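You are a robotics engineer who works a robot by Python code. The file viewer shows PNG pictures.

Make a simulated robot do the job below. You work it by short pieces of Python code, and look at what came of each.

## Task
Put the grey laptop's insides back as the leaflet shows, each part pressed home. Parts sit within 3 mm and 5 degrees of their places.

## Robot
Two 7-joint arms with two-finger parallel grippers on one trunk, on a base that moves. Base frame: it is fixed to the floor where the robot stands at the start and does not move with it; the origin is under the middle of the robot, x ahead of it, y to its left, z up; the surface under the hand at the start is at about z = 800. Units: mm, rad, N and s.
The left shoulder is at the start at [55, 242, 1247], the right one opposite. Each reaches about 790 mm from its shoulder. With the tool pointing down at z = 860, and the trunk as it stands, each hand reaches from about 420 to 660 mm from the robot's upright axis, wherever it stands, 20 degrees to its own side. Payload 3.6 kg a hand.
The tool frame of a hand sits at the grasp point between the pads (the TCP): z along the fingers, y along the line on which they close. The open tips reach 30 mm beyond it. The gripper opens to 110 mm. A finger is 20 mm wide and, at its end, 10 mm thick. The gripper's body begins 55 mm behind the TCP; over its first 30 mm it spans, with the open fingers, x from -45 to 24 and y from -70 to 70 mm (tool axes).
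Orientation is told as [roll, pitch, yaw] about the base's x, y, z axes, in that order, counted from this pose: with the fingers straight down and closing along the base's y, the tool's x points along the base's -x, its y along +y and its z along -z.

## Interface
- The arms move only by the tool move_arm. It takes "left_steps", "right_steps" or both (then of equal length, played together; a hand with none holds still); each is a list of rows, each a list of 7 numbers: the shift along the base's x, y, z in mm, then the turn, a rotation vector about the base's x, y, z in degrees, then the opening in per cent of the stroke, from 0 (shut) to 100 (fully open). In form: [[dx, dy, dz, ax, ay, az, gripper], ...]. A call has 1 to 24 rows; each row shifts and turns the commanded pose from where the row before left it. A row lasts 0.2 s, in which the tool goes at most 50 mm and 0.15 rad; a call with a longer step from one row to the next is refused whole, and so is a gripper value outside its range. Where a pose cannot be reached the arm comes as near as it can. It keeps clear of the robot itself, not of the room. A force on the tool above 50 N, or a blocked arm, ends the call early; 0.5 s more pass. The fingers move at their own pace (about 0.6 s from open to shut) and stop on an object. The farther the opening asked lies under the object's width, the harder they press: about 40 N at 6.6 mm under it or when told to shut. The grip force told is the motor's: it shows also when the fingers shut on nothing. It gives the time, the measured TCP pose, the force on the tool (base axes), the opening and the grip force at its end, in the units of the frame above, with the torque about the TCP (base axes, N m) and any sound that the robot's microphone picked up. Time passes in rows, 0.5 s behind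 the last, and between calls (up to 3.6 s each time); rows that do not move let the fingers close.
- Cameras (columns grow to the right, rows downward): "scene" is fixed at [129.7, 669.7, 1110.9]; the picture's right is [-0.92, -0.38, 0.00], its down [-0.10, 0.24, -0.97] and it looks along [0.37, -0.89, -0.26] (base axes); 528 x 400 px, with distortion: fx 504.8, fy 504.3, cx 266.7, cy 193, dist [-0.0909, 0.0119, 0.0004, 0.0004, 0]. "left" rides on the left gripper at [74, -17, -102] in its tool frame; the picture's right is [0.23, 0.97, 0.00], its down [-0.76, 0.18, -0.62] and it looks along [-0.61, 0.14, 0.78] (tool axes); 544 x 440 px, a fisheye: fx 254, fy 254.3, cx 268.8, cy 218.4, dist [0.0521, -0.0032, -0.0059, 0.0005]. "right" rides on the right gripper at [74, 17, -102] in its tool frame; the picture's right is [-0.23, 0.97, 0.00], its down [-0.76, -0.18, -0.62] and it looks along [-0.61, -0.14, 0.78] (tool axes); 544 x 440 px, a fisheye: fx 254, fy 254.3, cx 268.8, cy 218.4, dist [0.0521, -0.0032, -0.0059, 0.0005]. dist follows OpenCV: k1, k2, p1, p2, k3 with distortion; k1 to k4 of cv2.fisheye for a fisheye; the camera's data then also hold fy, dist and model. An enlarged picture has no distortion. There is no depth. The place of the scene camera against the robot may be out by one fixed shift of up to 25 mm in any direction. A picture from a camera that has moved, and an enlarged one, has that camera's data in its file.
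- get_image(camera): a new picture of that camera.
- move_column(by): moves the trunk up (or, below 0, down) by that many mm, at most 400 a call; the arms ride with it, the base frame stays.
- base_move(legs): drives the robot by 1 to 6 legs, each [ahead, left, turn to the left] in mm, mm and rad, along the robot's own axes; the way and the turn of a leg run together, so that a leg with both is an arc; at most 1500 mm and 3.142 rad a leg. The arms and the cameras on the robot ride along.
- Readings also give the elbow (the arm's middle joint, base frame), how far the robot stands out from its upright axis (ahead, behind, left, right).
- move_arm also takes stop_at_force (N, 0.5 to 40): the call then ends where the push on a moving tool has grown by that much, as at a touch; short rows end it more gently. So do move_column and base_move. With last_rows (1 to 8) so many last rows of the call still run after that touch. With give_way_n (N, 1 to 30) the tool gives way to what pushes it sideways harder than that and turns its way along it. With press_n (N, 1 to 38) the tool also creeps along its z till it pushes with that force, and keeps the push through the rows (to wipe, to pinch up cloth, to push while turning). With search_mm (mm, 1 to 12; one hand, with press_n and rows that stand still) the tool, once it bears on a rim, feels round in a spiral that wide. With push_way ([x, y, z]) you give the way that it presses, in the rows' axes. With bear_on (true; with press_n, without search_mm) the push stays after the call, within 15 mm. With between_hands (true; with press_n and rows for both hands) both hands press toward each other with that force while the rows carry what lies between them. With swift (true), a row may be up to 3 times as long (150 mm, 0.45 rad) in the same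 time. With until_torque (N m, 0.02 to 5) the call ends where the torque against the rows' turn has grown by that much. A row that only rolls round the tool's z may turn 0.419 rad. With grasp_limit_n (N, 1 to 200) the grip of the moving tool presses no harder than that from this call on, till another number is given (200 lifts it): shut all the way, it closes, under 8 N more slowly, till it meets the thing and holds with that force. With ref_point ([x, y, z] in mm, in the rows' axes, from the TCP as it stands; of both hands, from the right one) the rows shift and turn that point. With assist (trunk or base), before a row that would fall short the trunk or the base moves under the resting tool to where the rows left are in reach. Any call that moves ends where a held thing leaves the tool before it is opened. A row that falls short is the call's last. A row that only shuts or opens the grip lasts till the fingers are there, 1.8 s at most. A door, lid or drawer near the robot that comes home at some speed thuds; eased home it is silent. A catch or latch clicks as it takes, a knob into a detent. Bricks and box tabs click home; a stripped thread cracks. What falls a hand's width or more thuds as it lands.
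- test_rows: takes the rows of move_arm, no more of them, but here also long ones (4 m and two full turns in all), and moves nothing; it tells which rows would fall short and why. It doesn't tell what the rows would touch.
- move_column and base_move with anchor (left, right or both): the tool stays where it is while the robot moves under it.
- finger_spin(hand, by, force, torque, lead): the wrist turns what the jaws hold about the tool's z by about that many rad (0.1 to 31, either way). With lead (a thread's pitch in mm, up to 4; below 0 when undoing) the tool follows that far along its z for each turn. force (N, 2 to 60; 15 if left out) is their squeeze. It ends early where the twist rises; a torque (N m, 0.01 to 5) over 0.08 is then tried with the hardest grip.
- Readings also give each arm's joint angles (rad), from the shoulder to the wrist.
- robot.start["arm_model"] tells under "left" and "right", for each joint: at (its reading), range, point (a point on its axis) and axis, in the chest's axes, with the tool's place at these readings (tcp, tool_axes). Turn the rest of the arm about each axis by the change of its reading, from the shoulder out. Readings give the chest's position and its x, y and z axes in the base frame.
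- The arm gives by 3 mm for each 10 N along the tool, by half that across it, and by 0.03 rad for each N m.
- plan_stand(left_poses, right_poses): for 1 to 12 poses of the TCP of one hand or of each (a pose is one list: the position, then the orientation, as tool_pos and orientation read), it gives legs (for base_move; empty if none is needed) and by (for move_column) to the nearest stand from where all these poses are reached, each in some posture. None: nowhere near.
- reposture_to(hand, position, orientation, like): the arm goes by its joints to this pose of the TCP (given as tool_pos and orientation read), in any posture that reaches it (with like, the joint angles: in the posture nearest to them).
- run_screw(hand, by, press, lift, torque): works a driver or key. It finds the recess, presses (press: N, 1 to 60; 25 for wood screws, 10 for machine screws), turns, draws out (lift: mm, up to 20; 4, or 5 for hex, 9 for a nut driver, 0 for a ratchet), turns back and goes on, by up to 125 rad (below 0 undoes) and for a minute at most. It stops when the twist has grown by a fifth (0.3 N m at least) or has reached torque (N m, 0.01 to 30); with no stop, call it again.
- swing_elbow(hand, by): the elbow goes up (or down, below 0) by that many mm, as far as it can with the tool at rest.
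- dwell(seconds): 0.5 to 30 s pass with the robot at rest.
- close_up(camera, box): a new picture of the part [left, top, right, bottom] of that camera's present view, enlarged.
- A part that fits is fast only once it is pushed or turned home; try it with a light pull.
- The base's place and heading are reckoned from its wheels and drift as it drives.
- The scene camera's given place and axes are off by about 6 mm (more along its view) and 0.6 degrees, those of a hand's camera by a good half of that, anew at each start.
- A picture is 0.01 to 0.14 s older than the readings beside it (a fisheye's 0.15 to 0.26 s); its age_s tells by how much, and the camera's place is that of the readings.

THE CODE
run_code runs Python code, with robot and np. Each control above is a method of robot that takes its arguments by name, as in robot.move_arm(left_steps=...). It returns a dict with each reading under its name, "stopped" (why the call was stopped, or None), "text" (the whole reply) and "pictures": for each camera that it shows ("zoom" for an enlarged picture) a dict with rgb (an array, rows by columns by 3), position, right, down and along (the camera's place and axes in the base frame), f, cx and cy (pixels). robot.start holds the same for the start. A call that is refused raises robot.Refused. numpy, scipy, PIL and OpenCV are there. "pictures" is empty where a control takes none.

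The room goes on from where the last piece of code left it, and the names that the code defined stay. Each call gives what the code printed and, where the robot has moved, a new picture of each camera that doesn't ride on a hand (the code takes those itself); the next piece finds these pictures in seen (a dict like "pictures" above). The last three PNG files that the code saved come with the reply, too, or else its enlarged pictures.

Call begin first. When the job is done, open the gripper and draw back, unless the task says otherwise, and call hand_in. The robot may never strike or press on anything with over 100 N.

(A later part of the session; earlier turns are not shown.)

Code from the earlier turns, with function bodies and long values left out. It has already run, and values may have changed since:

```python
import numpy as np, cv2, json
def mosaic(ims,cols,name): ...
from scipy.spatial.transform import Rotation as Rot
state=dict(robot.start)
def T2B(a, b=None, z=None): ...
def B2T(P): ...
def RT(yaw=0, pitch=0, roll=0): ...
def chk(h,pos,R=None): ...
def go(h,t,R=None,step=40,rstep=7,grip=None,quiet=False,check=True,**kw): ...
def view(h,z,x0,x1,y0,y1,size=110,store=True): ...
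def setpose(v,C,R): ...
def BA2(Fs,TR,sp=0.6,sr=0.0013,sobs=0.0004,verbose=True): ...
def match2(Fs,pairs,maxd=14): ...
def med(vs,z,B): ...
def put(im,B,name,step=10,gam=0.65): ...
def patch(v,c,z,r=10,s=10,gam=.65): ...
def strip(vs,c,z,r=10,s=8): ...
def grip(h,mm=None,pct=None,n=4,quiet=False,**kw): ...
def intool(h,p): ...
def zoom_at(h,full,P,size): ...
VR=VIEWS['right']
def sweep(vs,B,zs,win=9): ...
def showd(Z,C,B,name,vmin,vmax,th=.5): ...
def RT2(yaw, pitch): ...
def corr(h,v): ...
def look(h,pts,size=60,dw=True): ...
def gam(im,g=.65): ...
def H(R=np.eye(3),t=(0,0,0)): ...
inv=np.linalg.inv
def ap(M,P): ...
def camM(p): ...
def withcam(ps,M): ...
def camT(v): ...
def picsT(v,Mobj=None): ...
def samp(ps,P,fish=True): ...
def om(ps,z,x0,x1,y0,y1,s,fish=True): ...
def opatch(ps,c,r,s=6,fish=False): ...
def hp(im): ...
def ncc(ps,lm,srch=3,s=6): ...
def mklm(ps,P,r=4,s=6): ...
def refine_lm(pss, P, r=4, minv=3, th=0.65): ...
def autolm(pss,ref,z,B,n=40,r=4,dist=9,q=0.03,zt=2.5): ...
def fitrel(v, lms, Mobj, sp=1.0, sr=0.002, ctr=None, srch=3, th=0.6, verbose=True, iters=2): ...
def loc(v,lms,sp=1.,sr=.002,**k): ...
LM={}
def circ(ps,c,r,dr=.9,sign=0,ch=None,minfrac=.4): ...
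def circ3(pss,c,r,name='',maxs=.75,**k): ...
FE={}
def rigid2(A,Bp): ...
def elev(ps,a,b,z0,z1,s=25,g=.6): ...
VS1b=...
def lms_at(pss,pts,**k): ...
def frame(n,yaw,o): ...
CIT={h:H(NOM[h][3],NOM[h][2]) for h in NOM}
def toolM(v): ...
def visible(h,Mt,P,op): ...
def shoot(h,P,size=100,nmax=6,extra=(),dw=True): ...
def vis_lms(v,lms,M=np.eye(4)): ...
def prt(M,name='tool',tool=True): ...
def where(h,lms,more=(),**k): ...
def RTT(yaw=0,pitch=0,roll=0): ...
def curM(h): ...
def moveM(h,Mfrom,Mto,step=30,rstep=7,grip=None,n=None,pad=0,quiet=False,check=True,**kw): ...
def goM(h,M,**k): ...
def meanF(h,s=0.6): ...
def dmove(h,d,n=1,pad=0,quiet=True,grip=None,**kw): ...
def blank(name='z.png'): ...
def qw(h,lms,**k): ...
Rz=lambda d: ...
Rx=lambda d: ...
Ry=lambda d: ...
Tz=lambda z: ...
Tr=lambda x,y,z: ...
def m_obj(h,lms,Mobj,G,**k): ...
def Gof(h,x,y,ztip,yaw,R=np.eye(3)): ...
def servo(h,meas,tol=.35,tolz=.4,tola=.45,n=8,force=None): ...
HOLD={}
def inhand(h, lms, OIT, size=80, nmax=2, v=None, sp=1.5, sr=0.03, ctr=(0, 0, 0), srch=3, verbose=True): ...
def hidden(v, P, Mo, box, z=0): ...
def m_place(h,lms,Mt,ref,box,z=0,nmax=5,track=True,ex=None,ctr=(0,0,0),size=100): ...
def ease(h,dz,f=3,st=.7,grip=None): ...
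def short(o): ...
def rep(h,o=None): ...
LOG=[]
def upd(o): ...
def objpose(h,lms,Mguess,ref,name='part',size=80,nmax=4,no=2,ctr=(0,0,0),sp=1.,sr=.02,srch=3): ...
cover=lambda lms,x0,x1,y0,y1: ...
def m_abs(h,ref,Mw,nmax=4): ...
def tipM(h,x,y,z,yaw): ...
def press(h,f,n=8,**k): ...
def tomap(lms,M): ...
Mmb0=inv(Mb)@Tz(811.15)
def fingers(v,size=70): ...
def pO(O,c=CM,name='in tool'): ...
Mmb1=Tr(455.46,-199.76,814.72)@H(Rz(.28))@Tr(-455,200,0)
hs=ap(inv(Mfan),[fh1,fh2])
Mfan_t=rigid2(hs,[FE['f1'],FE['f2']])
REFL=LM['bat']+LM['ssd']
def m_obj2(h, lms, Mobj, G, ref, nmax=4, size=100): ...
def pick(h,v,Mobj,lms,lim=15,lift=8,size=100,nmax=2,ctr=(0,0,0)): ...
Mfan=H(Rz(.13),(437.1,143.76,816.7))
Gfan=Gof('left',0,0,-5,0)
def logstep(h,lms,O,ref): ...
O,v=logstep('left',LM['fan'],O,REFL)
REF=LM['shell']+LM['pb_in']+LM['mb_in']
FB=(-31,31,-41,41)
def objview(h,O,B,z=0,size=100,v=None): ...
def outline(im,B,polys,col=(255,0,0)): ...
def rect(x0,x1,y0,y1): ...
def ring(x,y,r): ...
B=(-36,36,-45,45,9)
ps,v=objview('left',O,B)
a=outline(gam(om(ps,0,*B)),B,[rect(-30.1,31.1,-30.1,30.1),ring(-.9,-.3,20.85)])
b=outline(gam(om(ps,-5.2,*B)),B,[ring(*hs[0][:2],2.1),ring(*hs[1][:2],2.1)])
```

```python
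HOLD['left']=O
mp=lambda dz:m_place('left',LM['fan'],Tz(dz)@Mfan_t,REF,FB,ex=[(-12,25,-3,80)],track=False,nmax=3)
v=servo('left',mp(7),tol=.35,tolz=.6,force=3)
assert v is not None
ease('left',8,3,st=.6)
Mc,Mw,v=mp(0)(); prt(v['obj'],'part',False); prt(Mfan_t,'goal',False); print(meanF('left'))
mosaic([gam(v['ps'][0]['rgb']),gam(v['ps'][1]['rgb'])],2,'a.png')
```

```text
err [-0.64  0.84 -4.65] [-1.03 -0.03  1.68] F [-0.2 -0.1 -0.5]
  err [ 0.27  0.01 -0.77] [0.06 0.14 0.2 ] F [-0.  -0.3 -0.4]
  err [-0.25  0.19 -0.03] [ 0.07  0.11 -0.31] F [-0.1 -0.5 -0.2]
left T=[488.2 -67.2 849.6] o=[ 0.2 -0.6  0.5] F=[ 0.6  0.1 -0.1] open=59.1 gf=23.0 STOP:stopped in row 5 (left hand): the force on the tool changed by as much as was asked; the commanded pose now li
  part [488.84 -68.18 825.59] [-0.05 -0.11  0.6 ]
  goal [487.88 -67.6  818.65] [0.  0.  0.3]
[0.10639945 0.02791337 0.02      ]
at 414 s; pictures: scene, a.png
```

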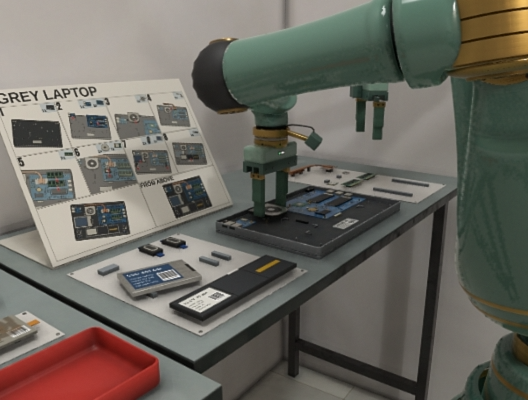

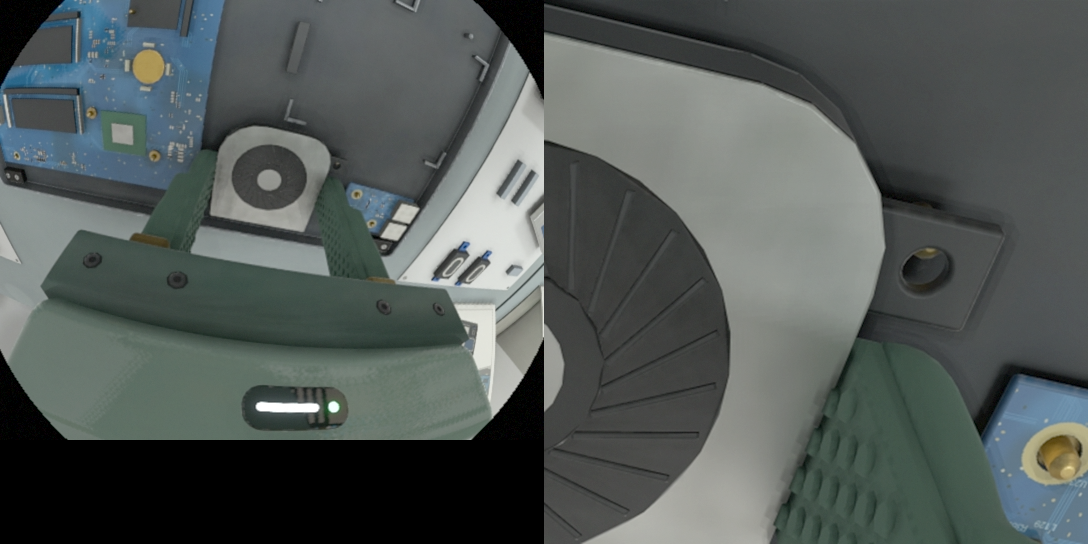

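```python
def heard(t0): return [l[2] for l in LOG if l[0] is not None and l[0]>t0]
def seat(h,meas,step=1.0,fmax=7,n=25,gain=.7,lat=.9,zmin=-1.5):
    t0=state['time_s']; 
    for i in range(n):
        Mc,Mw,v=meas(); d=Mw[:3,3]-Mc[:3,3]; a=np.degrees(Rot.from_matrix(Mw[:3,:3]@Mc[:3,:3].T).as_rotvec())
        f=B2T(np.array(state[h+'_mean force']))
        print('  d',np.round(d,2),np.round(a,2),'F',np.round(f,1),'gf',state[h+'_grasp_force'])
        if heard(t0) or f[2]>fmax or np.hypot(f[0],f[1])>7 or state[h+'_grasp_force']<5 or d[2]>-zmin: return v
        dz=-step if np.hypot(d[0],d[1])<lat else 0
        dl=d[:2]*gain
        if np.hypot(f[0],f[1])>1.5: dl=dl*.5+f[:2]*.08
        aa=np.where(abs(a)>.3,a*.5,0)
        moveM(h,Mc,H(Rot.from_rotvec(np.radians(aa)).as_matrix()@Mc[:3,:3],Mc[:3,3]+[dl[0],dl[1],dz]),n=1,quiet=True)
    return v
v=seat('left',mp(0))
prt(v['obj'],'part',False)
mosaic([gam(v['ps'][0]['rgb']),gam(v['ps'][1]['rgb'])],2,'a.png')
```

```text
d [-0.96  0.51 -6.92] [ 0.06  0.09 -0.3 ] F [ 0.4 -0.1 -0. ] gf 23.1
  d [ 0.58 -0.38 -6.21] [ 0.05  0.1  -0.31] F [-0.1 -0.2 -0.4] gf 22.9
  d [ 0.32 -0.12 -5.95] [ 0.11  0.03 -0.21] F [-1.6  0.5  1.1] gf 22.8
  d [ 0.36  0.28 -4.15] [ 0.05 -0.   -0.17] F [-1.7 -0.1 -0. ] gf 23.5
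  d [ 0.51 -0.11 -3.61] [ 0.14  0.11 -0.27] F [-0.7 -0.5  0.2] gf 23.6
  d [ 0.46  0.05 -2.7 ] [ 0.06  0.06 -0.24] F [-1.5  0.1  0. ] gf 23.5
  d [ 0.41  0.3  -1.92] [ 0.09  0.02 -0.21] F [-1.9  0.2  0.2] gf 22.7
  d [ 0.28  0.23 -1.7 ] [ 0.14 -0.05 -0.08] F [-3.  -0.3  0.2] gf 23.0
   ##  heard : snap
  d [ 0.48  0.1  -0.68] [ 0.38 -0.21 -0.24] F [-2.   1.4  2.1] gf 23.0
  part [487.31 -67.86 819.33] [-0.38  0.21  0.54]
at 421 s; pictures: scene, a.png
```

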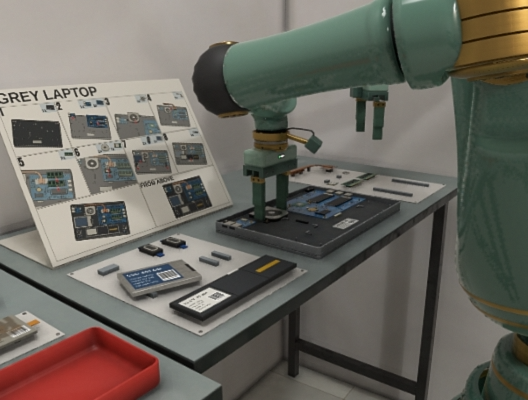

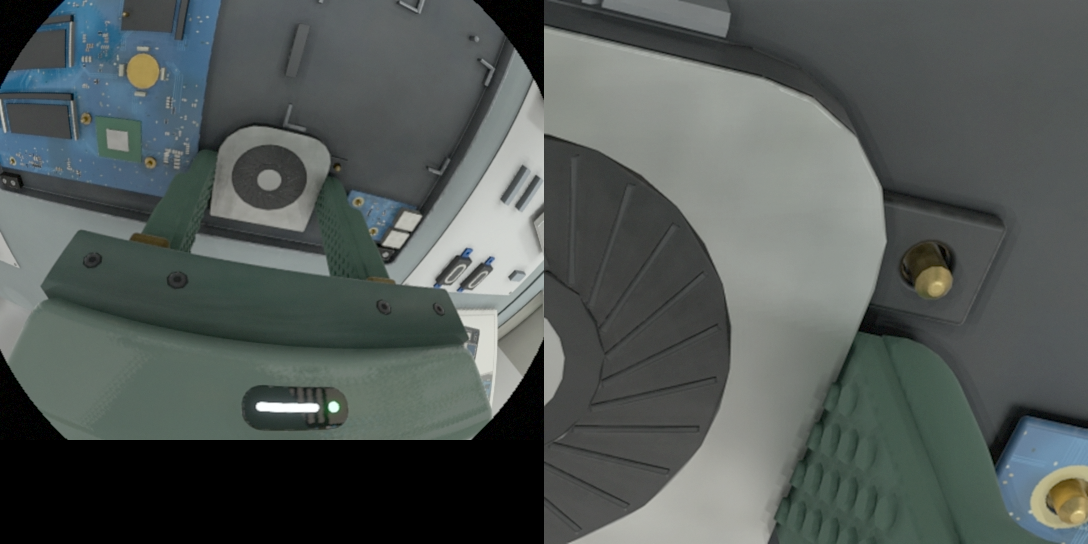

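```python
grip('left',63.5,n=3)
dmove('left',[0,0,10],n=4); dmove('left',[0,0,50],n=3,quiet=False); grip('left',pct=100,quiet=True)
Mfan1,v=objpose('left',LM['fan'],Mfan_t,REF,size=90,sr=.005)
B=(445,540,-125,45,7); put(om(picsT(v),818.7,*B),B,'a.png')
go('left',[450,200,950],RT(0),quiet=True)
# heat pipe
PSR=[picsT(v) for v in VR]
vs=[VR[i] for i in (1,2,3,4,5)]
for z,nm in ((813.5,'b.png'),(816.5,'c.png')):
    B=(598,680,-548,-380,7); put(med(vs,z,B),B,nm,5,.8)
```

```text
left T=[487.9 -68.1 844.2] o=[ 0.1 -0.6  0.3] F=[-1.1 -0.4  2.1] open=63.3 gf=0.4
left T=[488.5 -68.5 901.2] o=[ 0.2 -0.6  0.3] F=[0.3 0.2 0.4] open=63.3 gf=0.2
  fit n=72/75 med=0.06 dx= [-1.81  1.16 -0.89] drot(deg) [-0.16 -0.04  0.11]
  fit n=8/9 med=0.11 dx= [-0.49 -0.07  0.92] drot(deg) [-0.11 -0.03  0.15]
  part [487.39 -67.67 819.57] [-0.11 -0.03  0.46]
at 428 s; pictures: scene, a.png, b.png, c.png
```

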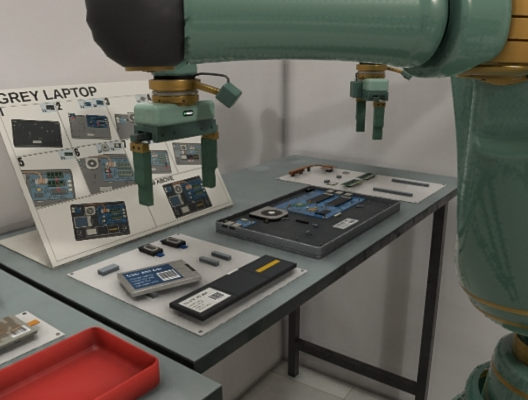

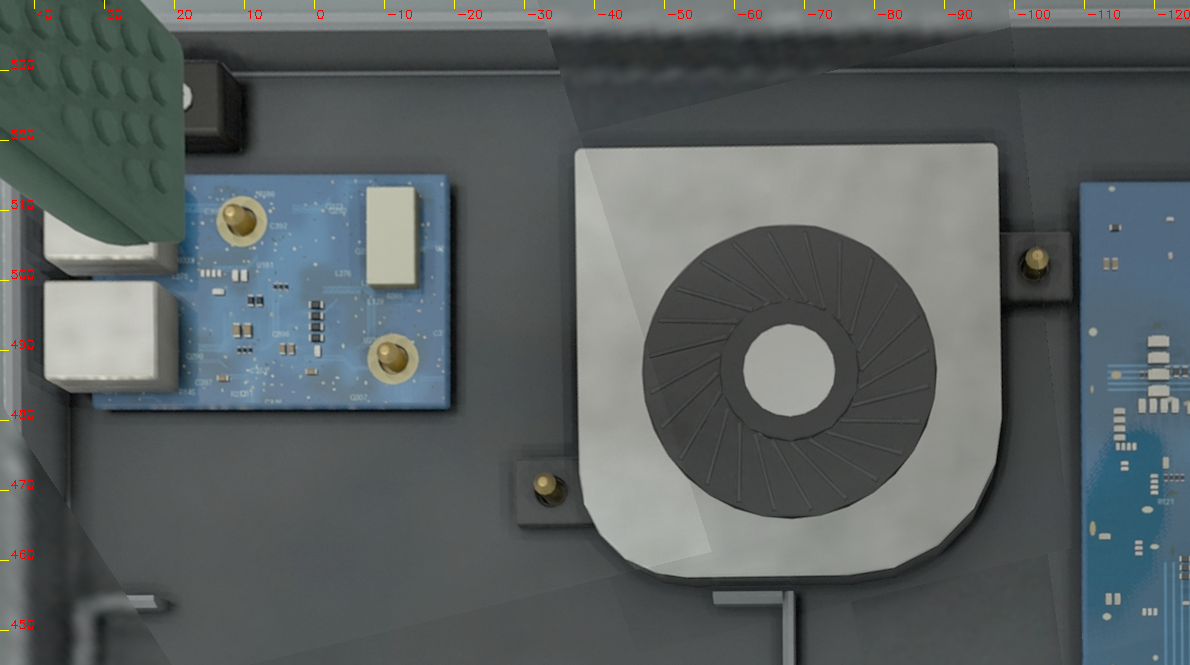

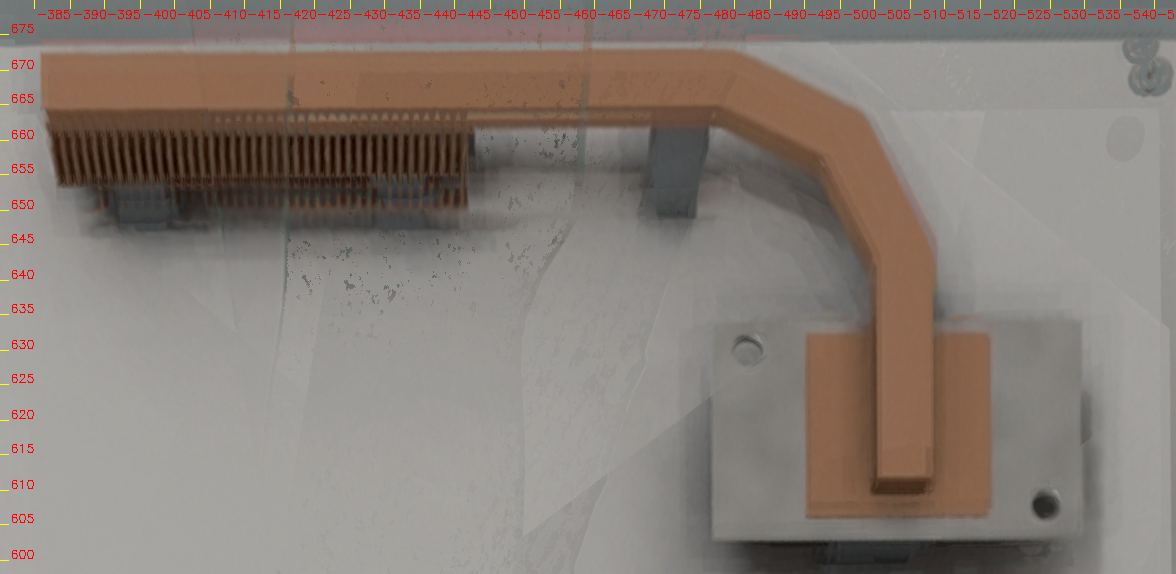

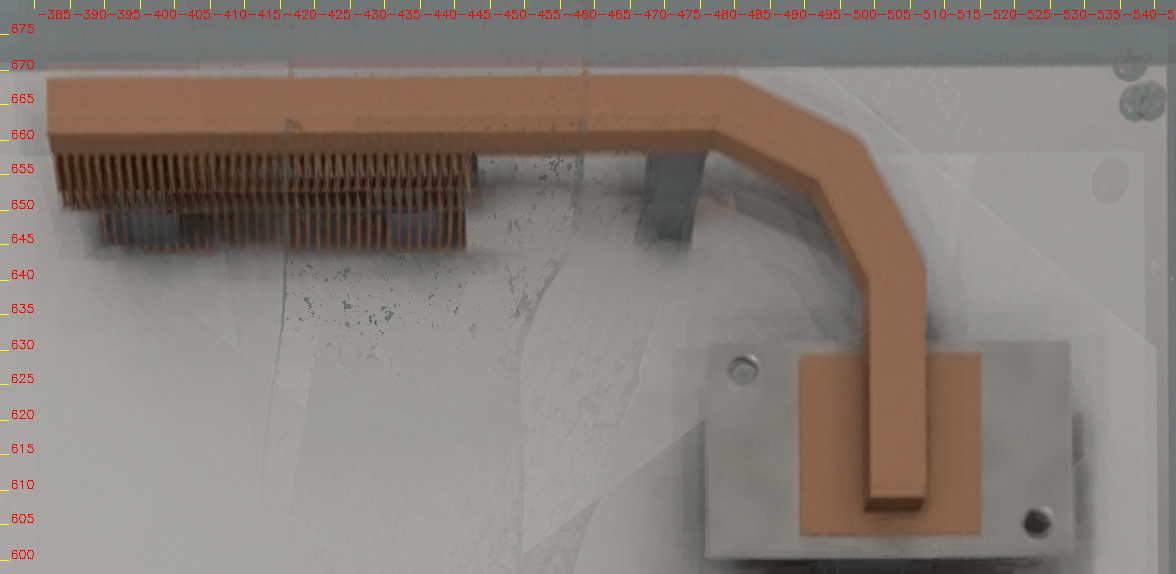

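```python
go('left',[450,200,1050],RT(0),quiet=True); go('right',[520,-420,1050],RT(0),grip=100,quiet=True)
o=upd(robot.move_column(by=-100)); rep('left',o); rep('right'); print(B2T(state['chest position']),B2T(state['right_elbow']),B2T(state['left_elbow']))
for tt,R in (([635,-509,843],RT(0)),([635,-509,900],RT(0)),([670,-490,900],RT(0)),([640,-500,880],RT(90)),([640,-470,900],RT(-60))):
    print(tt,chk('right',T2B(np.array(tt,float)),R))
```

```text
left T=[448.8 199.4 955.4] o=[-0.1  0.2 -0.1] F=[-0.6  0.3 -0.5] open=110.1 gf=0.1
right T=[ 520.5 -418.5  949.8] o=[-0.2  0.1 -0.1] F=[ 0.1 -1.3  0.2] open=110.2 gf=0.1
[  77.18462857  -77.86239858 1048.5       ] [ 277.68519872 -572.57690349 1091.3       ] [ 266.70696024  418.99361255 1110.4       ]
[635, -509, 843] every row is in reach
[635, -509, 900] every row is in reach
[670, -490, 900] every row is in reach
[640, -500, 880] every row is in reach
[640, -470, 900] every row is in reach
at 433 s; pictures: scene
```

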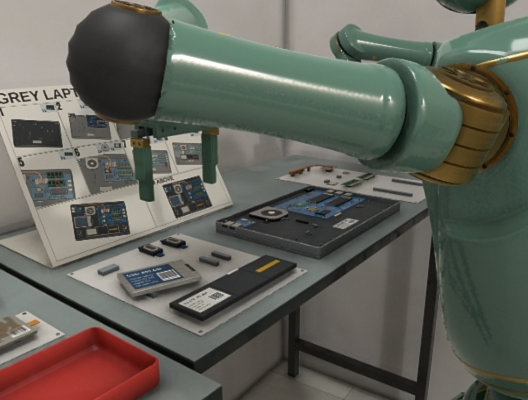

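```python
LM['ram1']=autolm(PSR,PSR[1],810.9,(478,505,-441,-377),n=30,r=3,dist=5,zt=1.5,q=.01)
LM['ram2']=autolm(PSR,PSR[1],810.9,(480,508,-526,-462),n=30,r=3,dist=5,zt=1.5,q=.01)
LM['wl']=autolm(PSR,PSR[1],805,(524,550,-409,-378),n=14,r=3,dist=4,zt=1.5,q=.01)
for k in('ram1','ram2','wl'): print(k,len(LM[k]),np.round(sorted(l['P'][2] for l in LM[k]),1))
LM['matR']=lms_at(PSR,[(679,-361,803.5,4),(680,-548,803.5,4),(313.5,-546,803.5,4),(312,-363,803.5,4),(568,-517.5,806,5)])
LM['hp0']=lms_at(PSR,[(630.5,-486.8,813,4),(608,-529.5,813,4),(632,-495,813,3),(606.5,-495,813,3),(632,-521.5,813,3),(606.5,-521.5,813,3)])
REFR=LM['ram1']+LM['ram2']+LM['wl']+LM['matR']
VH=[]
for tt,R in (([660,-490,905],RT(0)),([640,-490,900],RT(90)),([640,-470,900],RT(-60)),([590,-490,890],RT(0)),([620,-430,900],RT(20))):
    go('right',tt,R,quiet=True); v=view('right',812,470,690,-555,-355,size=110,store=False); corr('right',v); loc(v,vis_lms(v,REFR+LM['hp0'])); VH.append(v)
PH=[picsT(v) for v in VH]
B=(595,680,-545,-380,5)
mosaic([gam(om(p,813,*B),.8) for p in PH],2,'a.png')
```

```text
ram1 30 [810.8 810.8 810.8 810.8 810.9 810.9 810.9 810.9 810.9 810.9 810.9 810.9 810.9 811.  811.  811.  811.  811.  811.  811.  811.1 811.1 811.1 811.5 811.5 811.6
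 811.6 811.6 811.7 811.7]
ram2 30 [810.7 810.8 810.8 810.8 810.8 810.9 810.9 810.9 810.9 810.9 810.9 810.9 810.9 810.9 810.9 810.9 811.  811.1 811.3 811.3 811.3 811.4 811.4 811.4 811.4 811.4
 811.7 811.7 811.7 811.7]
wl 10 [803.7 804.1 804.5 804.8 805.  805.2 805.2 805.2 805.2 805.2]
(679, -361, 803.5) (array([ 679.29, -360.85,  803.05]), np.int64(5), np.float64(0.04))
(680, -548, 803.5) (array([ 680.41, -548.24,  802.81]), np.int64(3), np.float64(0.06))
(313.5, -546, 803.5) (array([ 313.39, -546.16,  803.39]), np.int64(5), np.float64(0.07))
(312, -363, 803.5) (array([ 312.02, -363.02,  803.54]), np.int64(4), np.float64(0.05))
(568, -517.5, 806) (array([ 568.03, -517.56,  805.81]), np.int64(7), np.float64(0.07))
(630.5, -486.8, 813) (array([ 629.34, -486.28,  814.72]), np.int64(5), np.float64(0.05))
(608, -529.5, 813) (array([ 606.93, -528.59,  814.95]), np.int64(7), np.float64(0.07))
(632, -495, 813) (array([ 630.53, -494.29,  815.32]), np.int64(6), np.float64(0.04))
(606.5, -495, 813) (array([ 605.22, -495.18,  814.49]), np.int64(5), np.float64(0.12))
(632, -521.5, 813) (array([ 629.49, -521.21,  815.28]), np.int64(6), np.float64(0.07))
(606.5, -521.5, 813) (array([ 605.34, -520.61,  815.05]), np.int64(5), np.float64(0.07))
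  cam in tool [  72.26   15.77 -102.7 ] [-0.6047 -0.1418  0.7837] 7
  fit n=8/8 med=0.09 dx= [ 0.73 -0.43  0.28] drot(deg) [-0.    0.07 -0.01]
  cam in tool [  74.21   17.08 -102.58] [-0.6088 -0.1415  0.7805] 10
  fit n=18/43 med=0.29 dx= [-0.27  0.52  0.13] drot(deg) [-0.   -0.    0.13]
  cam in tool [  73.57   16.9  -103.82] [-0.6063 -0.1405  0.7828] 10
  fit n=41/72 med=0.17 dx= [-1.28  0.18 -0.79] drot(deg) [-0.09  0.03  0.11]
  cam in tool [  74.1    16.42 -101.86] [-0.606  -0.1401  0.783 ] 10
  fit n=65/71 med=0.11 dx= [-0.13 -0.33 -0.43] drot(deg) [ 0.06  0.06 -0.03]
  cam in tool [  73.89   16.7  -101.84] [-0.6051 -0.1411  0.7835] 10
  fit n=28/33 med=0.17 dx= [-0.9  -0.56 -0.64] drot(deg) [0.02 0.05 0.04]
at 448 s; pictures: scene, a.png
```

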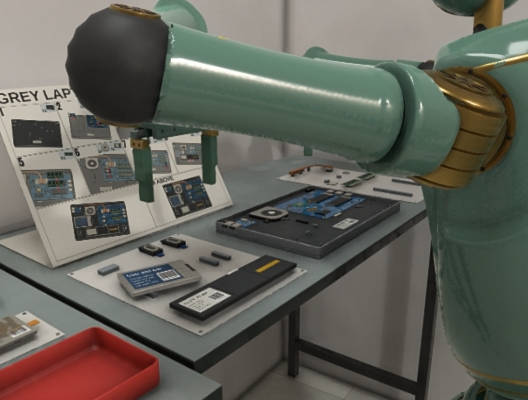

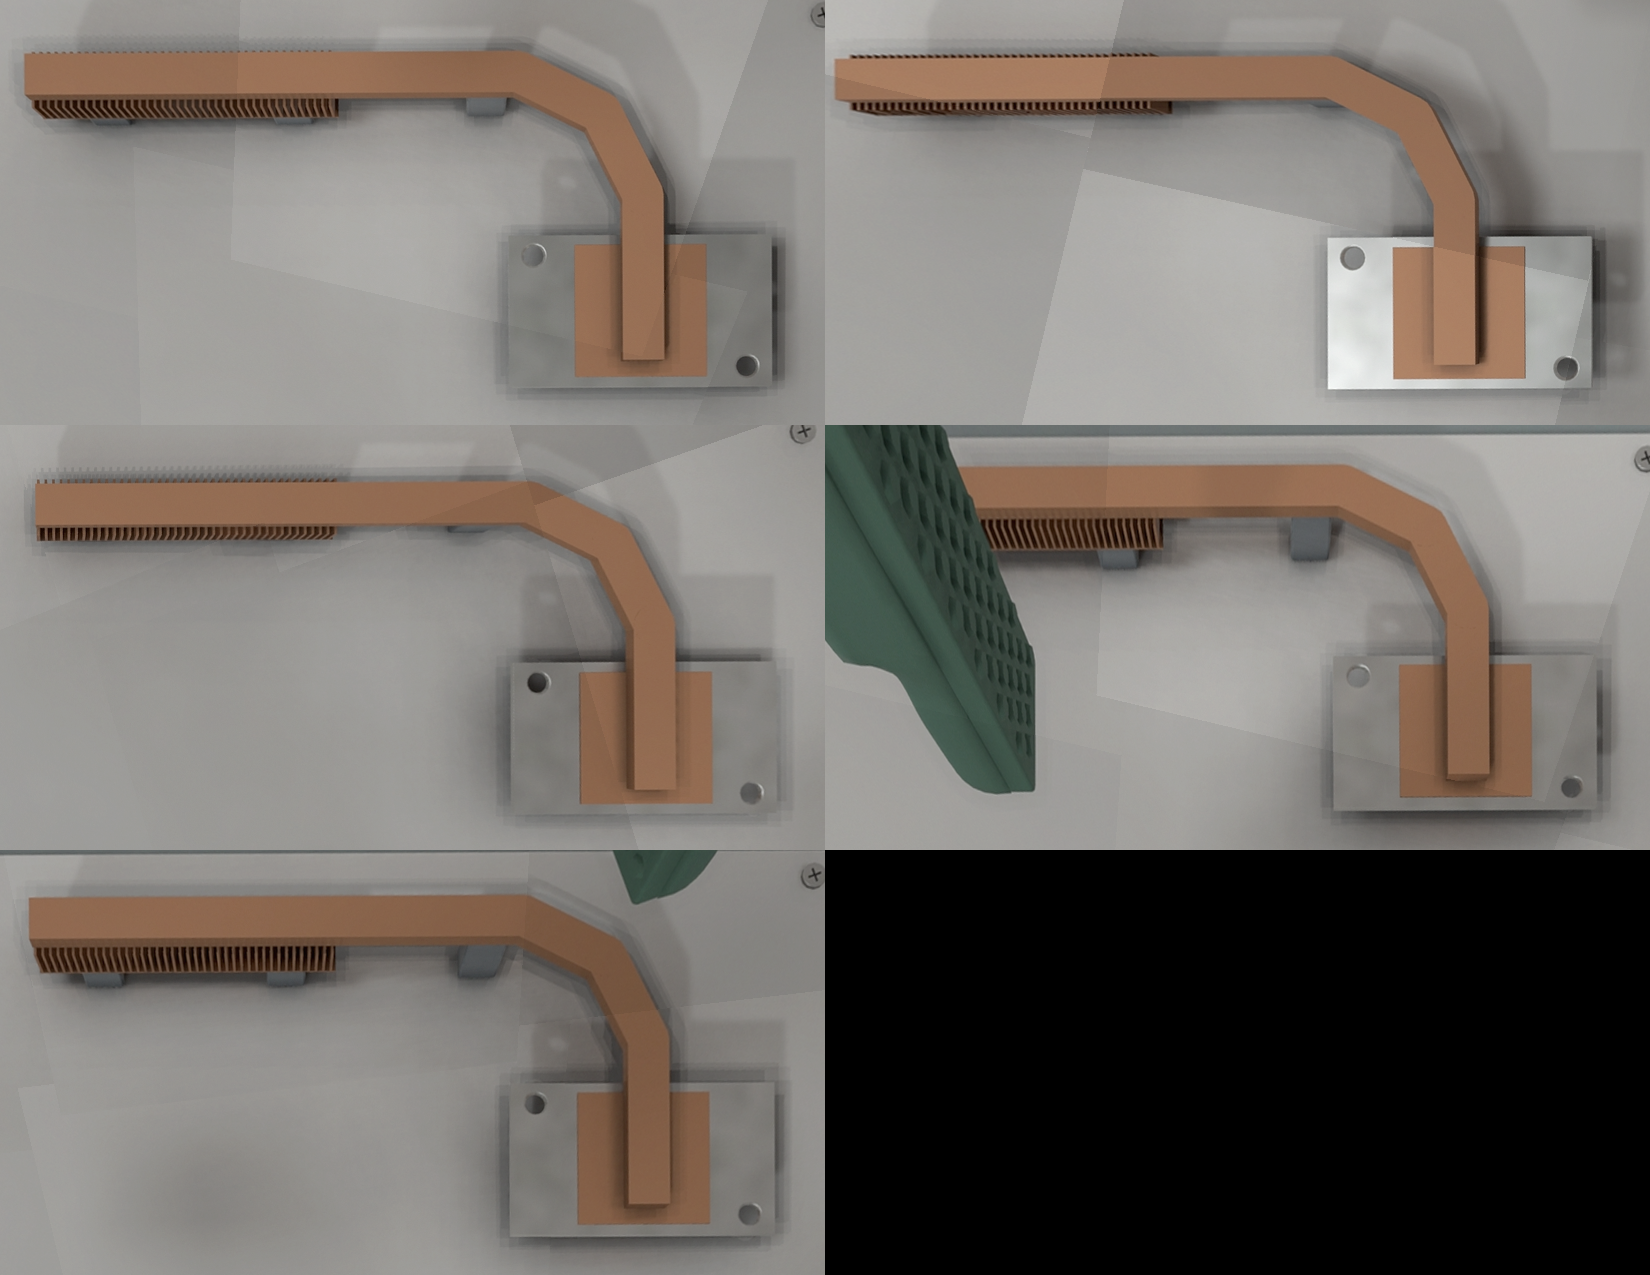

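```python
for v in VH[1:4]:
    v.pop('M',None); loc(v,vis_lms(v,LM['matR']+LM['hp0']+LM['wl']))
    for k,c in (('ram1',(491,-409,811)),('ram2',(494,-494,811)),('wl',(537,-393,805))):
        print(k,end=''); fitrel(v,vis_lms(v,LM[k]),np.eye(4),1,.01,ctr=c)
B=(470,585,-540,-365,5)
mosaic([gam(om(p,808,*B),.8) for p in (PSR[1],picsT(VH[3]))],2,'a.png')
```

```text
fit n=5/7 med=0.12 dx= [-0.15  0.51 -0.33] drot(deg) [0.06 0.06 0.1 ]
ram1  fit n=7/13 med=0.18 dx= [ 0.19 -0.32  0.51] drot(deg) [-0.03 -0.87  0.26]
ram2  fit n=15/26 med=0.16 dx= [ 0.25 -0.38  0.36] drot(deg) [-0.04  1.4  -0.01]
wl  no landmarks
  fit n=12/15 med=0.06 dx= [-1.1   0.06 -0.73] drot(deg) [-0.06  0.08  0.08]
ram1  fit n=21/28 med=0.15 dx= [ 0.12  0.   -0.09] drot(deg) [-0.25  1.09  0.05]
ram2  fit n=19/29 med=0.20 dx= [0.84 0.54 0.98] drot(deg) [ 0.39  1.22 -0.14]
wl  fit n=7/9 med=0.05 dx= [-0.01  0.   -0.02] drot(deg) [-0.15 -0.19 -0.12]
  fit n=18/18 med=0.06 dx= [-0.37 -0.34 -0.56] drot(deg) [ 0.08 -0.01 -0.03]
ram1  fit n=22/23 med=0.11 dx= [ 0.09 -0.25  0.72] drot(deg) [-0.03  0.63  0.05]
ram2  fit n=26/29 med=0.13 dx= [0.07 0.   0.66] drot(deg) [ 0.73  0.43 -0.12]
wl  fit n=10/10 med=0.04 dx= [ 0.04  0.08 -0.2 ] drot(deg) [ 0.2  -0.25  0.26]
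at 448 s; pictures: a.png
```

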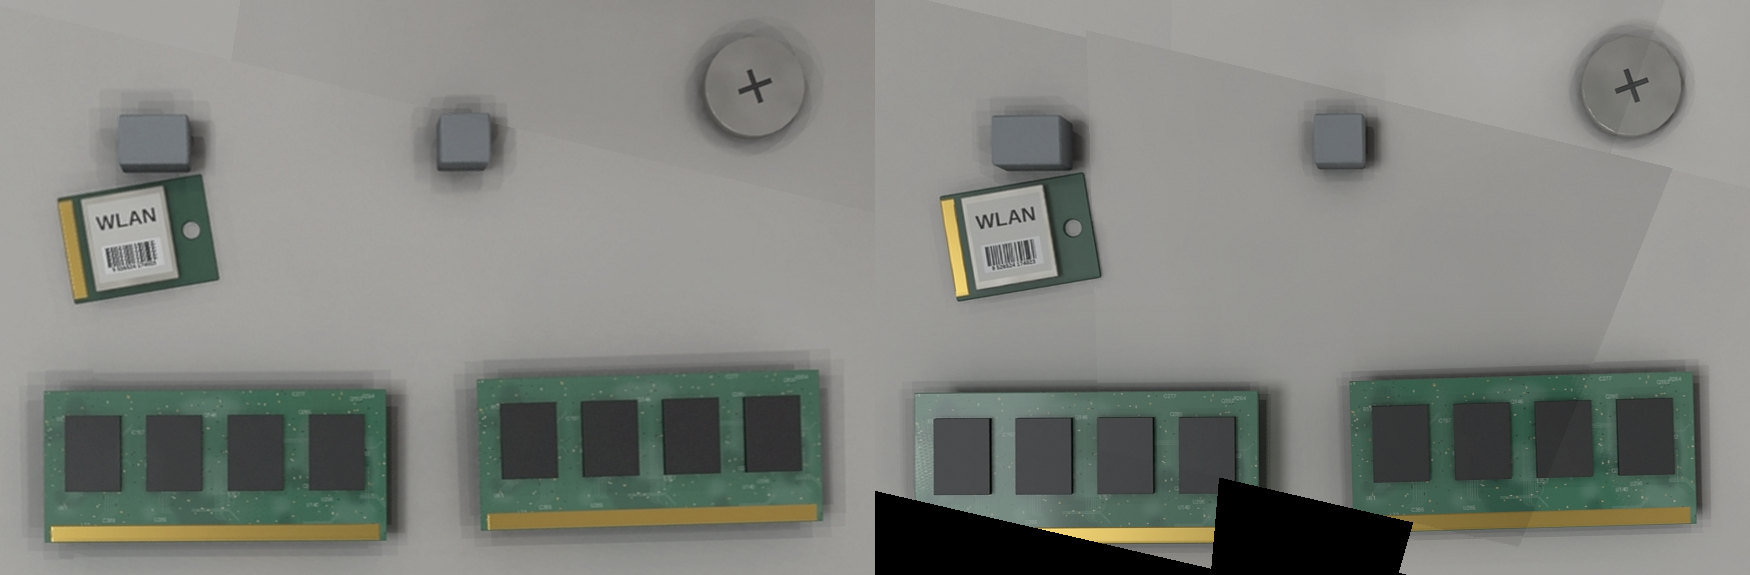

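```python
for v in VH:
    v.pop('M',None); loc(v,vis_lms(v,LM['matR']+LM['hp0']+LM['wl']))
PH=[picsT(v) for v in VH]
hh1=circ3(PH,(629,-486.4,815),2.2,'hh1',dr=.6,maxs=.7,minfrac=.25); hh2=circ3(PH,(607,-528.6,815),2.2,'hh2',dr=.6,maxs=.7,minfrac=.25)
l_=lms_at(PH,[(608.5,-504,818,2.5),(608.5,-511.5,818,2.5),(640,-503,818,4),(657,-503,818,4),(667,-484,818,4),(668,-386,818,3),(660.5,-386,818,3)])
ims=[elev(picsT(VS1b),(608.3,-495),(608.3,-520),808,822),elev(PH[3],(608.3,-495),(608.3,-520),808,822),elev(PH[3],(603,-480),(603,-505),808,822),elev(PH[4],(659,-425),(659,-450),806,820)]
mosaic(ims,2,'a.png')
B=(598,672,-540,-470,10); put(om(PH[0],817.8,*B),B,'b.png',5,.8)
```

```text
fit n=8/8 med=0.09 dx= [ 0.73 -0.43  0.28] drot(deg) [-0.    0.07 -0.01]
  fit n=5/7 med=0.12 dx= [-0.15  0.51 -0.33] drot(deg) [0.06 0.06 0.1 ]
  fit n=12/15 med=0.06 dx= [-1.1   0.06 -0.73] drot(deg) [-0.06  0.08  0.08]
  fit n=18/18 med=0.06 dx= [-0.37 -0.34 -0.56] drot(deg) [ 0.08 -0.01 -0.03]
  fit n=18/19 med=0.10 dx= [-0.81 -0.42 -0.37] drot(deg) [-0.01  0.12  0.01]
hh1 [ 628.36 -486.39  814.94] dia 4.45 n=5 e=0.07
hh2 [ 606.47 -528.69  814.99] dia 4.04 n=4 e=0.08
(608.5, -504, 818) (array([ 608.46, -503.84,  818.14]), np.int64(5), np.float64(0.07))
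(608.5, -511.5, 818) (array([ 608.39, -511.58,  818.1 ]), np.int64(5), np.float64(0.05))
(640, -503, 818) (array([ 639.85, -502.91,  818.1 ]), np.int64(3), np.float64(0.11))
(657, -503, 818) None
(667, -484, 818) None
(668, -386, 818) (array([ 667.64, -386.01,  818.37]), np.int64(3), np.float64(0.12))
(660.5, -386, 818) (array([ 660.99, -385.83,  815.73]), np.int64(4), np.float64(0.08))
at 448 s; pictures: a.png, b.png
```

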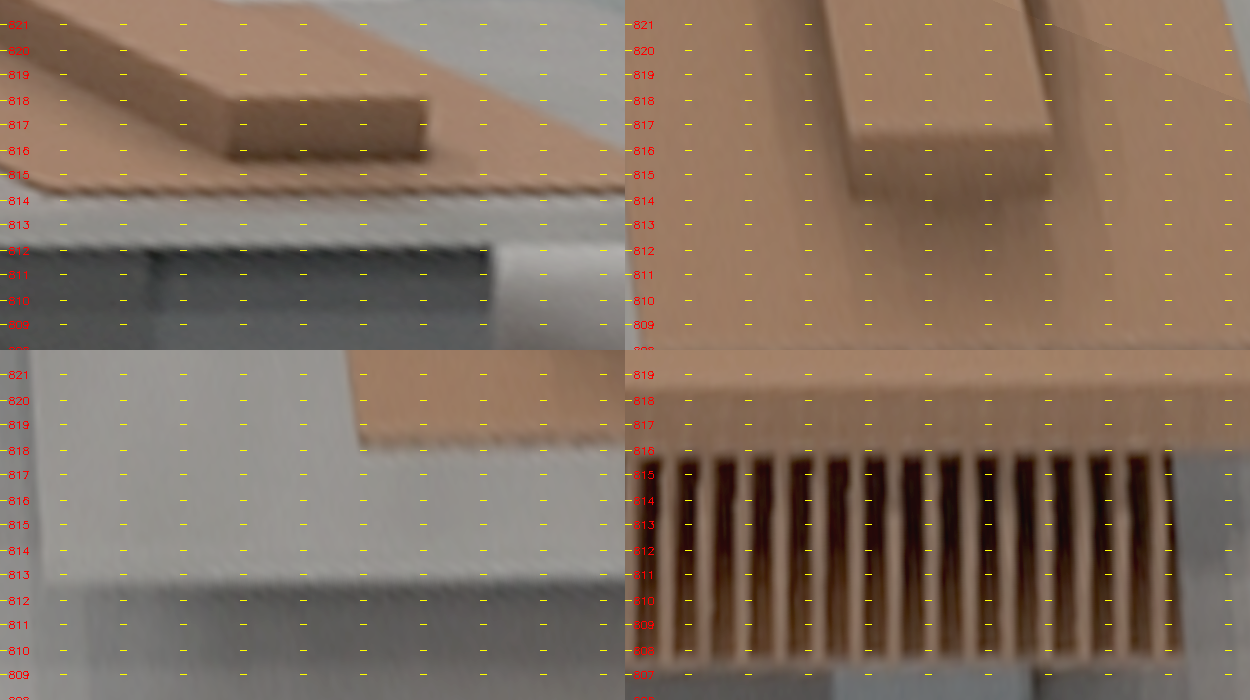

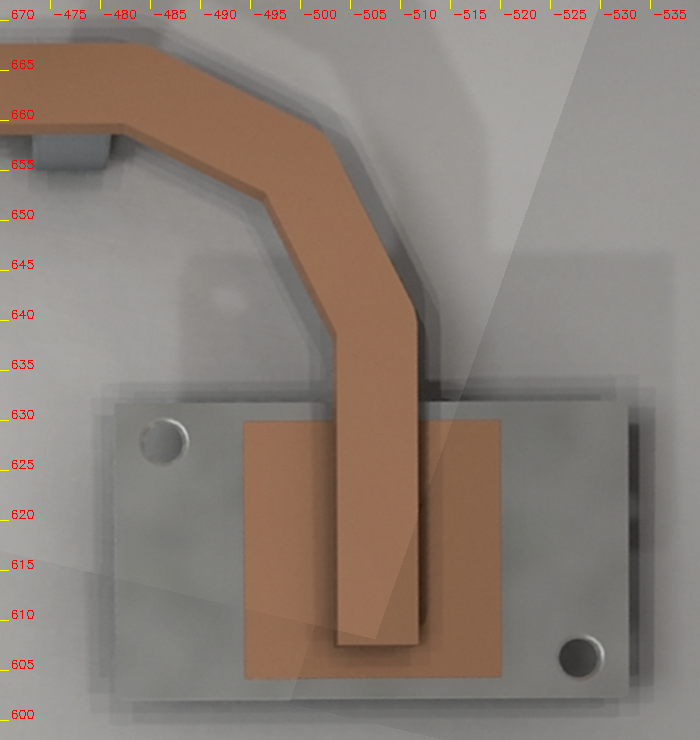

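```python
Mhp=H(Rz(.15),(628,-507.7,815.3)); PHo=[picsT(v,Mhp) for v in VH]
pts=[(.4,21.3,-.3,4),(-21.5,-21,-.3,4),(-23.5,13,0,3),(-23.5,-13,0,3),(2,13,0,3),(2,-13,0,3),(-20,3.9,2.8,2.5),(-20,-3.9,2.8,2.5),(39.6,121.7,2.8,3),(32,121.7,2,3),(-25.5,-26,0,3),(-25.5,26,0,3),(31,62,0,3)]
LM['hp']=lms_at(PHo,pts)
hho=ap(inv(Mhp),[hh1,hh2]); so=ap(Mmb1@inv(Mmb0),[FE['mb_s1'],FE['mb_s2']]); print(hho,so)
Mhp_t=rigid2(hho,so); Mhp_t[2,3]=814.72+1.9+1.2; prt(Mhp_t,'goal',False)
Ghp=Gof('right',-0.5,0,0.3,0)
RH=LM['matR']+LM['wl']+LM['hp0']
goM('right',Tz(40)@Mhp@Ghp,grip=17/1.1)
v=servo('right',m_obj2('right',LM['hp'],Mhp,Tz(6)@Ghp,RH),tol=.6,tolz=.7,force=3)
print(len(v['last'][0]),np.round(v['last'][1],2))
mosaic([gam(v['ps'][0]['rgb'])]+fingers(v),3,'a.png')
```

```text
(0.4, 21.3, -0.3) (array([ 0.58, 21.4 , -0.59]), np.int64(3), np.float64(0.09))
(-21.5, -21, -0.3) (array([-21.62, -20.96,  -0.53]), np.int64(5), np.float64(0.05))
(-23.5, 13, 0) (array([-23.11,  13.1 ,  -0.42]), np.int64(5), np.float64(0.17))
(-23.5, -13, 0) None
(2, 13, 0) (array([ 2.08, 12.83, -0.1 ]), np.int64(5), np.float64(0.07))
(2, -13, 0) (array([  1.8 , -13.03,  -0.13]), np.int64(5), np.float64(0.08))
(-20, 3.9, 2.8) (array([-20.  ,   4.05,   2.81]), np.int64(5), np.float64(0.07))
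(-20, -3.9, 2.8) (array([-20.11,  -3.98,   2.84]), np.int64(5), np.float64(0.07))
(39.6, 121.7, 2.8) (array([ 39.34, 121.74,   3.06]), np.int64(3), np.float64(0.11))
(32, 121.7, 2) (array([ 32.54, 121.87,   0.34]), np.int64(4), np.float64(0.11))
(-25.5, -26, 0) (array([-25.51, -25.98,  -0.52]), np.int64(4), np.float64(0.19))
(-25.5, 26, 0) (array([-25.2 ,  25.87,  -0.63]), np.int64(3), np.float64(0.15))
(31, 62, 0) None
[[  0.42061444  21.31111993  -0.3623288 ]
 [-21.58572368 -20.93562817  -0.30989777]] [[ 492.17035607 -137.09474996  816.158995  ]
 [ 470.36755557 -179.26025134  816.0630038 ]]
yaw 0.17 res [[0.04, 0.07], [-0.04, -0.07]]
  goal [ 491.85 -158.33  817.82] [0.   0.   0.17]
right T=[ 627.  -506.9  886.4] o=[ 0.2 -0.1  0.5] F=[-0.1 -0.8 -0.4] open=68.4 gf=0.1
  err [  0.06   0.46 -34.95] [-0.43  0.07 -0.12] F [-0.  -0.2 -0.1]
  err [-1.09  0.2   0.75] [-0.05 -0.21 -0.2 ] F [-0.3 -0.3 -0.3]
  err [-0.44 -0.1   0.17] [-0.02 -0.2  -0.21] F [0.1 0.  0.3]
20 [0.15 0.34 0.13 0.19 0.09 0.03 0.12 0.12 0.15 0.33 0.02 0.4  0.23 0.   0.05 0.02 0.04 1.02 0.05 0.24]
at 456 s; pictures: scene, a.png
```

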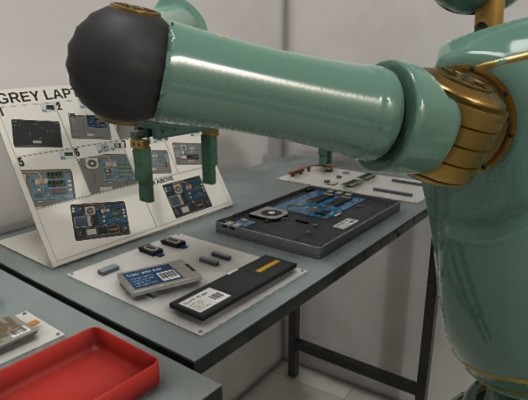

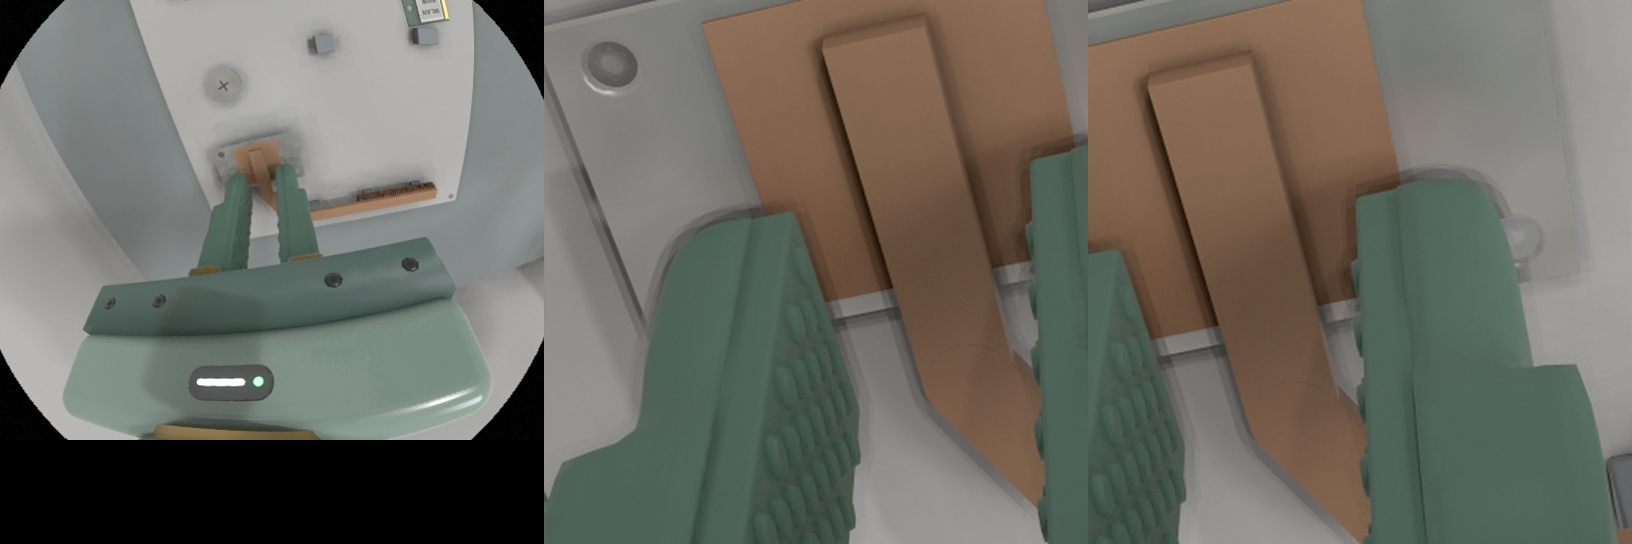

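```python
v=servo('right',m_obj2('right',LM['hp'],Mhp,Tz(1.2)@Ghp,RH),tol=.7,tolz=.6,force=3)
def touchdown(h,meas,fthr=.8,n=8,step=.4,zmin=-.6):
    for i in range(n):
        Mc,Mw,v=meas(); f=meanF(h,1.0); d=Mw[:3,3]-Mc[:3,3]; print('  td',np.round(d,2),np.round(f,2))
        if f[2]>fthr or d[2]>-zmin: return v
        dmove(h,[d[0]*.5,d[1]*.5,-step])
    return v
v=touchdown('right',m_obj2('right',LM['hp'],Mhp,Ghp,RH))
O=inv(toolM(v))@Mhp; pO(O,(0,0,0),'before')
grip('right',pct=0,n=8,grasp_limit_n=28)
def logstep(h,lms,O,ref,ex=None,sp=1.,sr=.012,ctr=(0,0,0),nmax=2):
    f=meanF(h); Mo=curM(h)@O; exs=[list(ap(Mo,e[:3]))+[e[3]] for e in (ex or [(0,0,0,100)])]
    v=shoot(h,[l['P'] for l in ref],nmax=nmax,extra=exs,dw=False); loc(v,vis_lms(v,ref),verbose=False)
    O1,_=inhand(h,lms,O,v=v,sp=sp,sr=sr,verbose=False,ctr=ctr)
    print(state['time_s'],'open',state[h+'_opening'],'gf',state[h+'_grasp_force'],'F',np.round(f,2),'tool',np.round(toolM(v)[:3,3],2),end='')
    if O1 is None: print(' lost'); return None,v
    pO(O1,ctr); return O1,v
EXH=[(-15,0,0,110),(35,110,0,70)]
O1,v=logstep('right',LM['hp'],O,LM['matR']+LM['wl'],EXH)
for i in range(4):
    dmove('right',[0,0,1.2]); O2,v=logstep('right',LM['hp'],O1,LM['matR']+LM['wl'],EXH)
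    if O2 is None or state['right_grasp_force']<5: break
mosaic([gam(v['ps'][i]['rgb']) for i in (0,1,2)],3,'a.png')
```

```text
err [-0.44 -0.11 -4.59] [-0.02 -0.2  -0.22] F [-0.3  0.   0.2]
  err [ 0.62  0.65 -0.05] [ 0.02  0.45 -0.22] F [0.1 0.2 0.4]
  err [-0.38 -0.37 -0.62] [-0.09 -0.05  0.06] F [-0.4 -0.3 -0.2]
  err [0.47 0.03 0.39] [-0.01 -0.02  0.09] F [ 0.1 -0.  -0.3]
  td [ 0.45  0.03 -0.85] [-0.03 -0.05  0.28]
  td [ 0.45  0.01 -0.84] [-0.05 -0.08  0.06]
  td [-0.04  0.16 -0.2 ] [-0.1  -0.09 -0.09]
  td [-0.13  0.06 -0.11] [0.07 0.02 0.03]
  td [-0.13  0.05 -0.11] [ 0.37 -0.07 -0.2 ]
  td [-0.14  0.05 -0.11] [ 0.07 -0.18  0.03]
  td [ 0.25 -0.32 -0.42] [0.69 0.15 1.65]
  before [-0.83 -0.28 29.97] [-179.91    0.14 -179.97]
right T=[ 625.4 -507.   845.5] o=[ 0.1  0.  -0. ] F=[0.6 0.9 2.3] open=7.0 gf=30.6
475.8 open 7.0 gf 30.2 F [0.25 0.85 2.12] tool [ 626.76 -507.8   845.04]  in tool [-0.17  0.23 29.06] [ 179.69    0.26 -179.66]
476.9 open 7.0 gf 30.3 F [-0.11  0.21 -0.59] tool [ 627.33 -508.07  844.89]  in tool [-0.07  0.31 28.76] [ 179.55    0.17 -179.6 ]
477.8 open 7.0 gf 30.3 F [-0.34  0.17 -0.58] tool [ 627.41 -507.92  844.94]  in tool [-0.08  0.3  28.78] [ 179.54    0.19 -179.62]
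478.9 open 7.0 gf 30.5 F [-0.01 -0.08 -0.05] tool [ 628.11 -507.94  847.16]  in tool [-0.09  0.29 28.82] [ 179.52    0.31 -179.61]
480.1 open 7.0 gf 30.5 F [ 0.11 -0.06 -0.37] tool [ 627.88 -508.63  848.26]  in tool [-0.12  0.29 28.79] [ 179.44    0.37 -179.62]
at 480 s; pictures: scene, a.png
```

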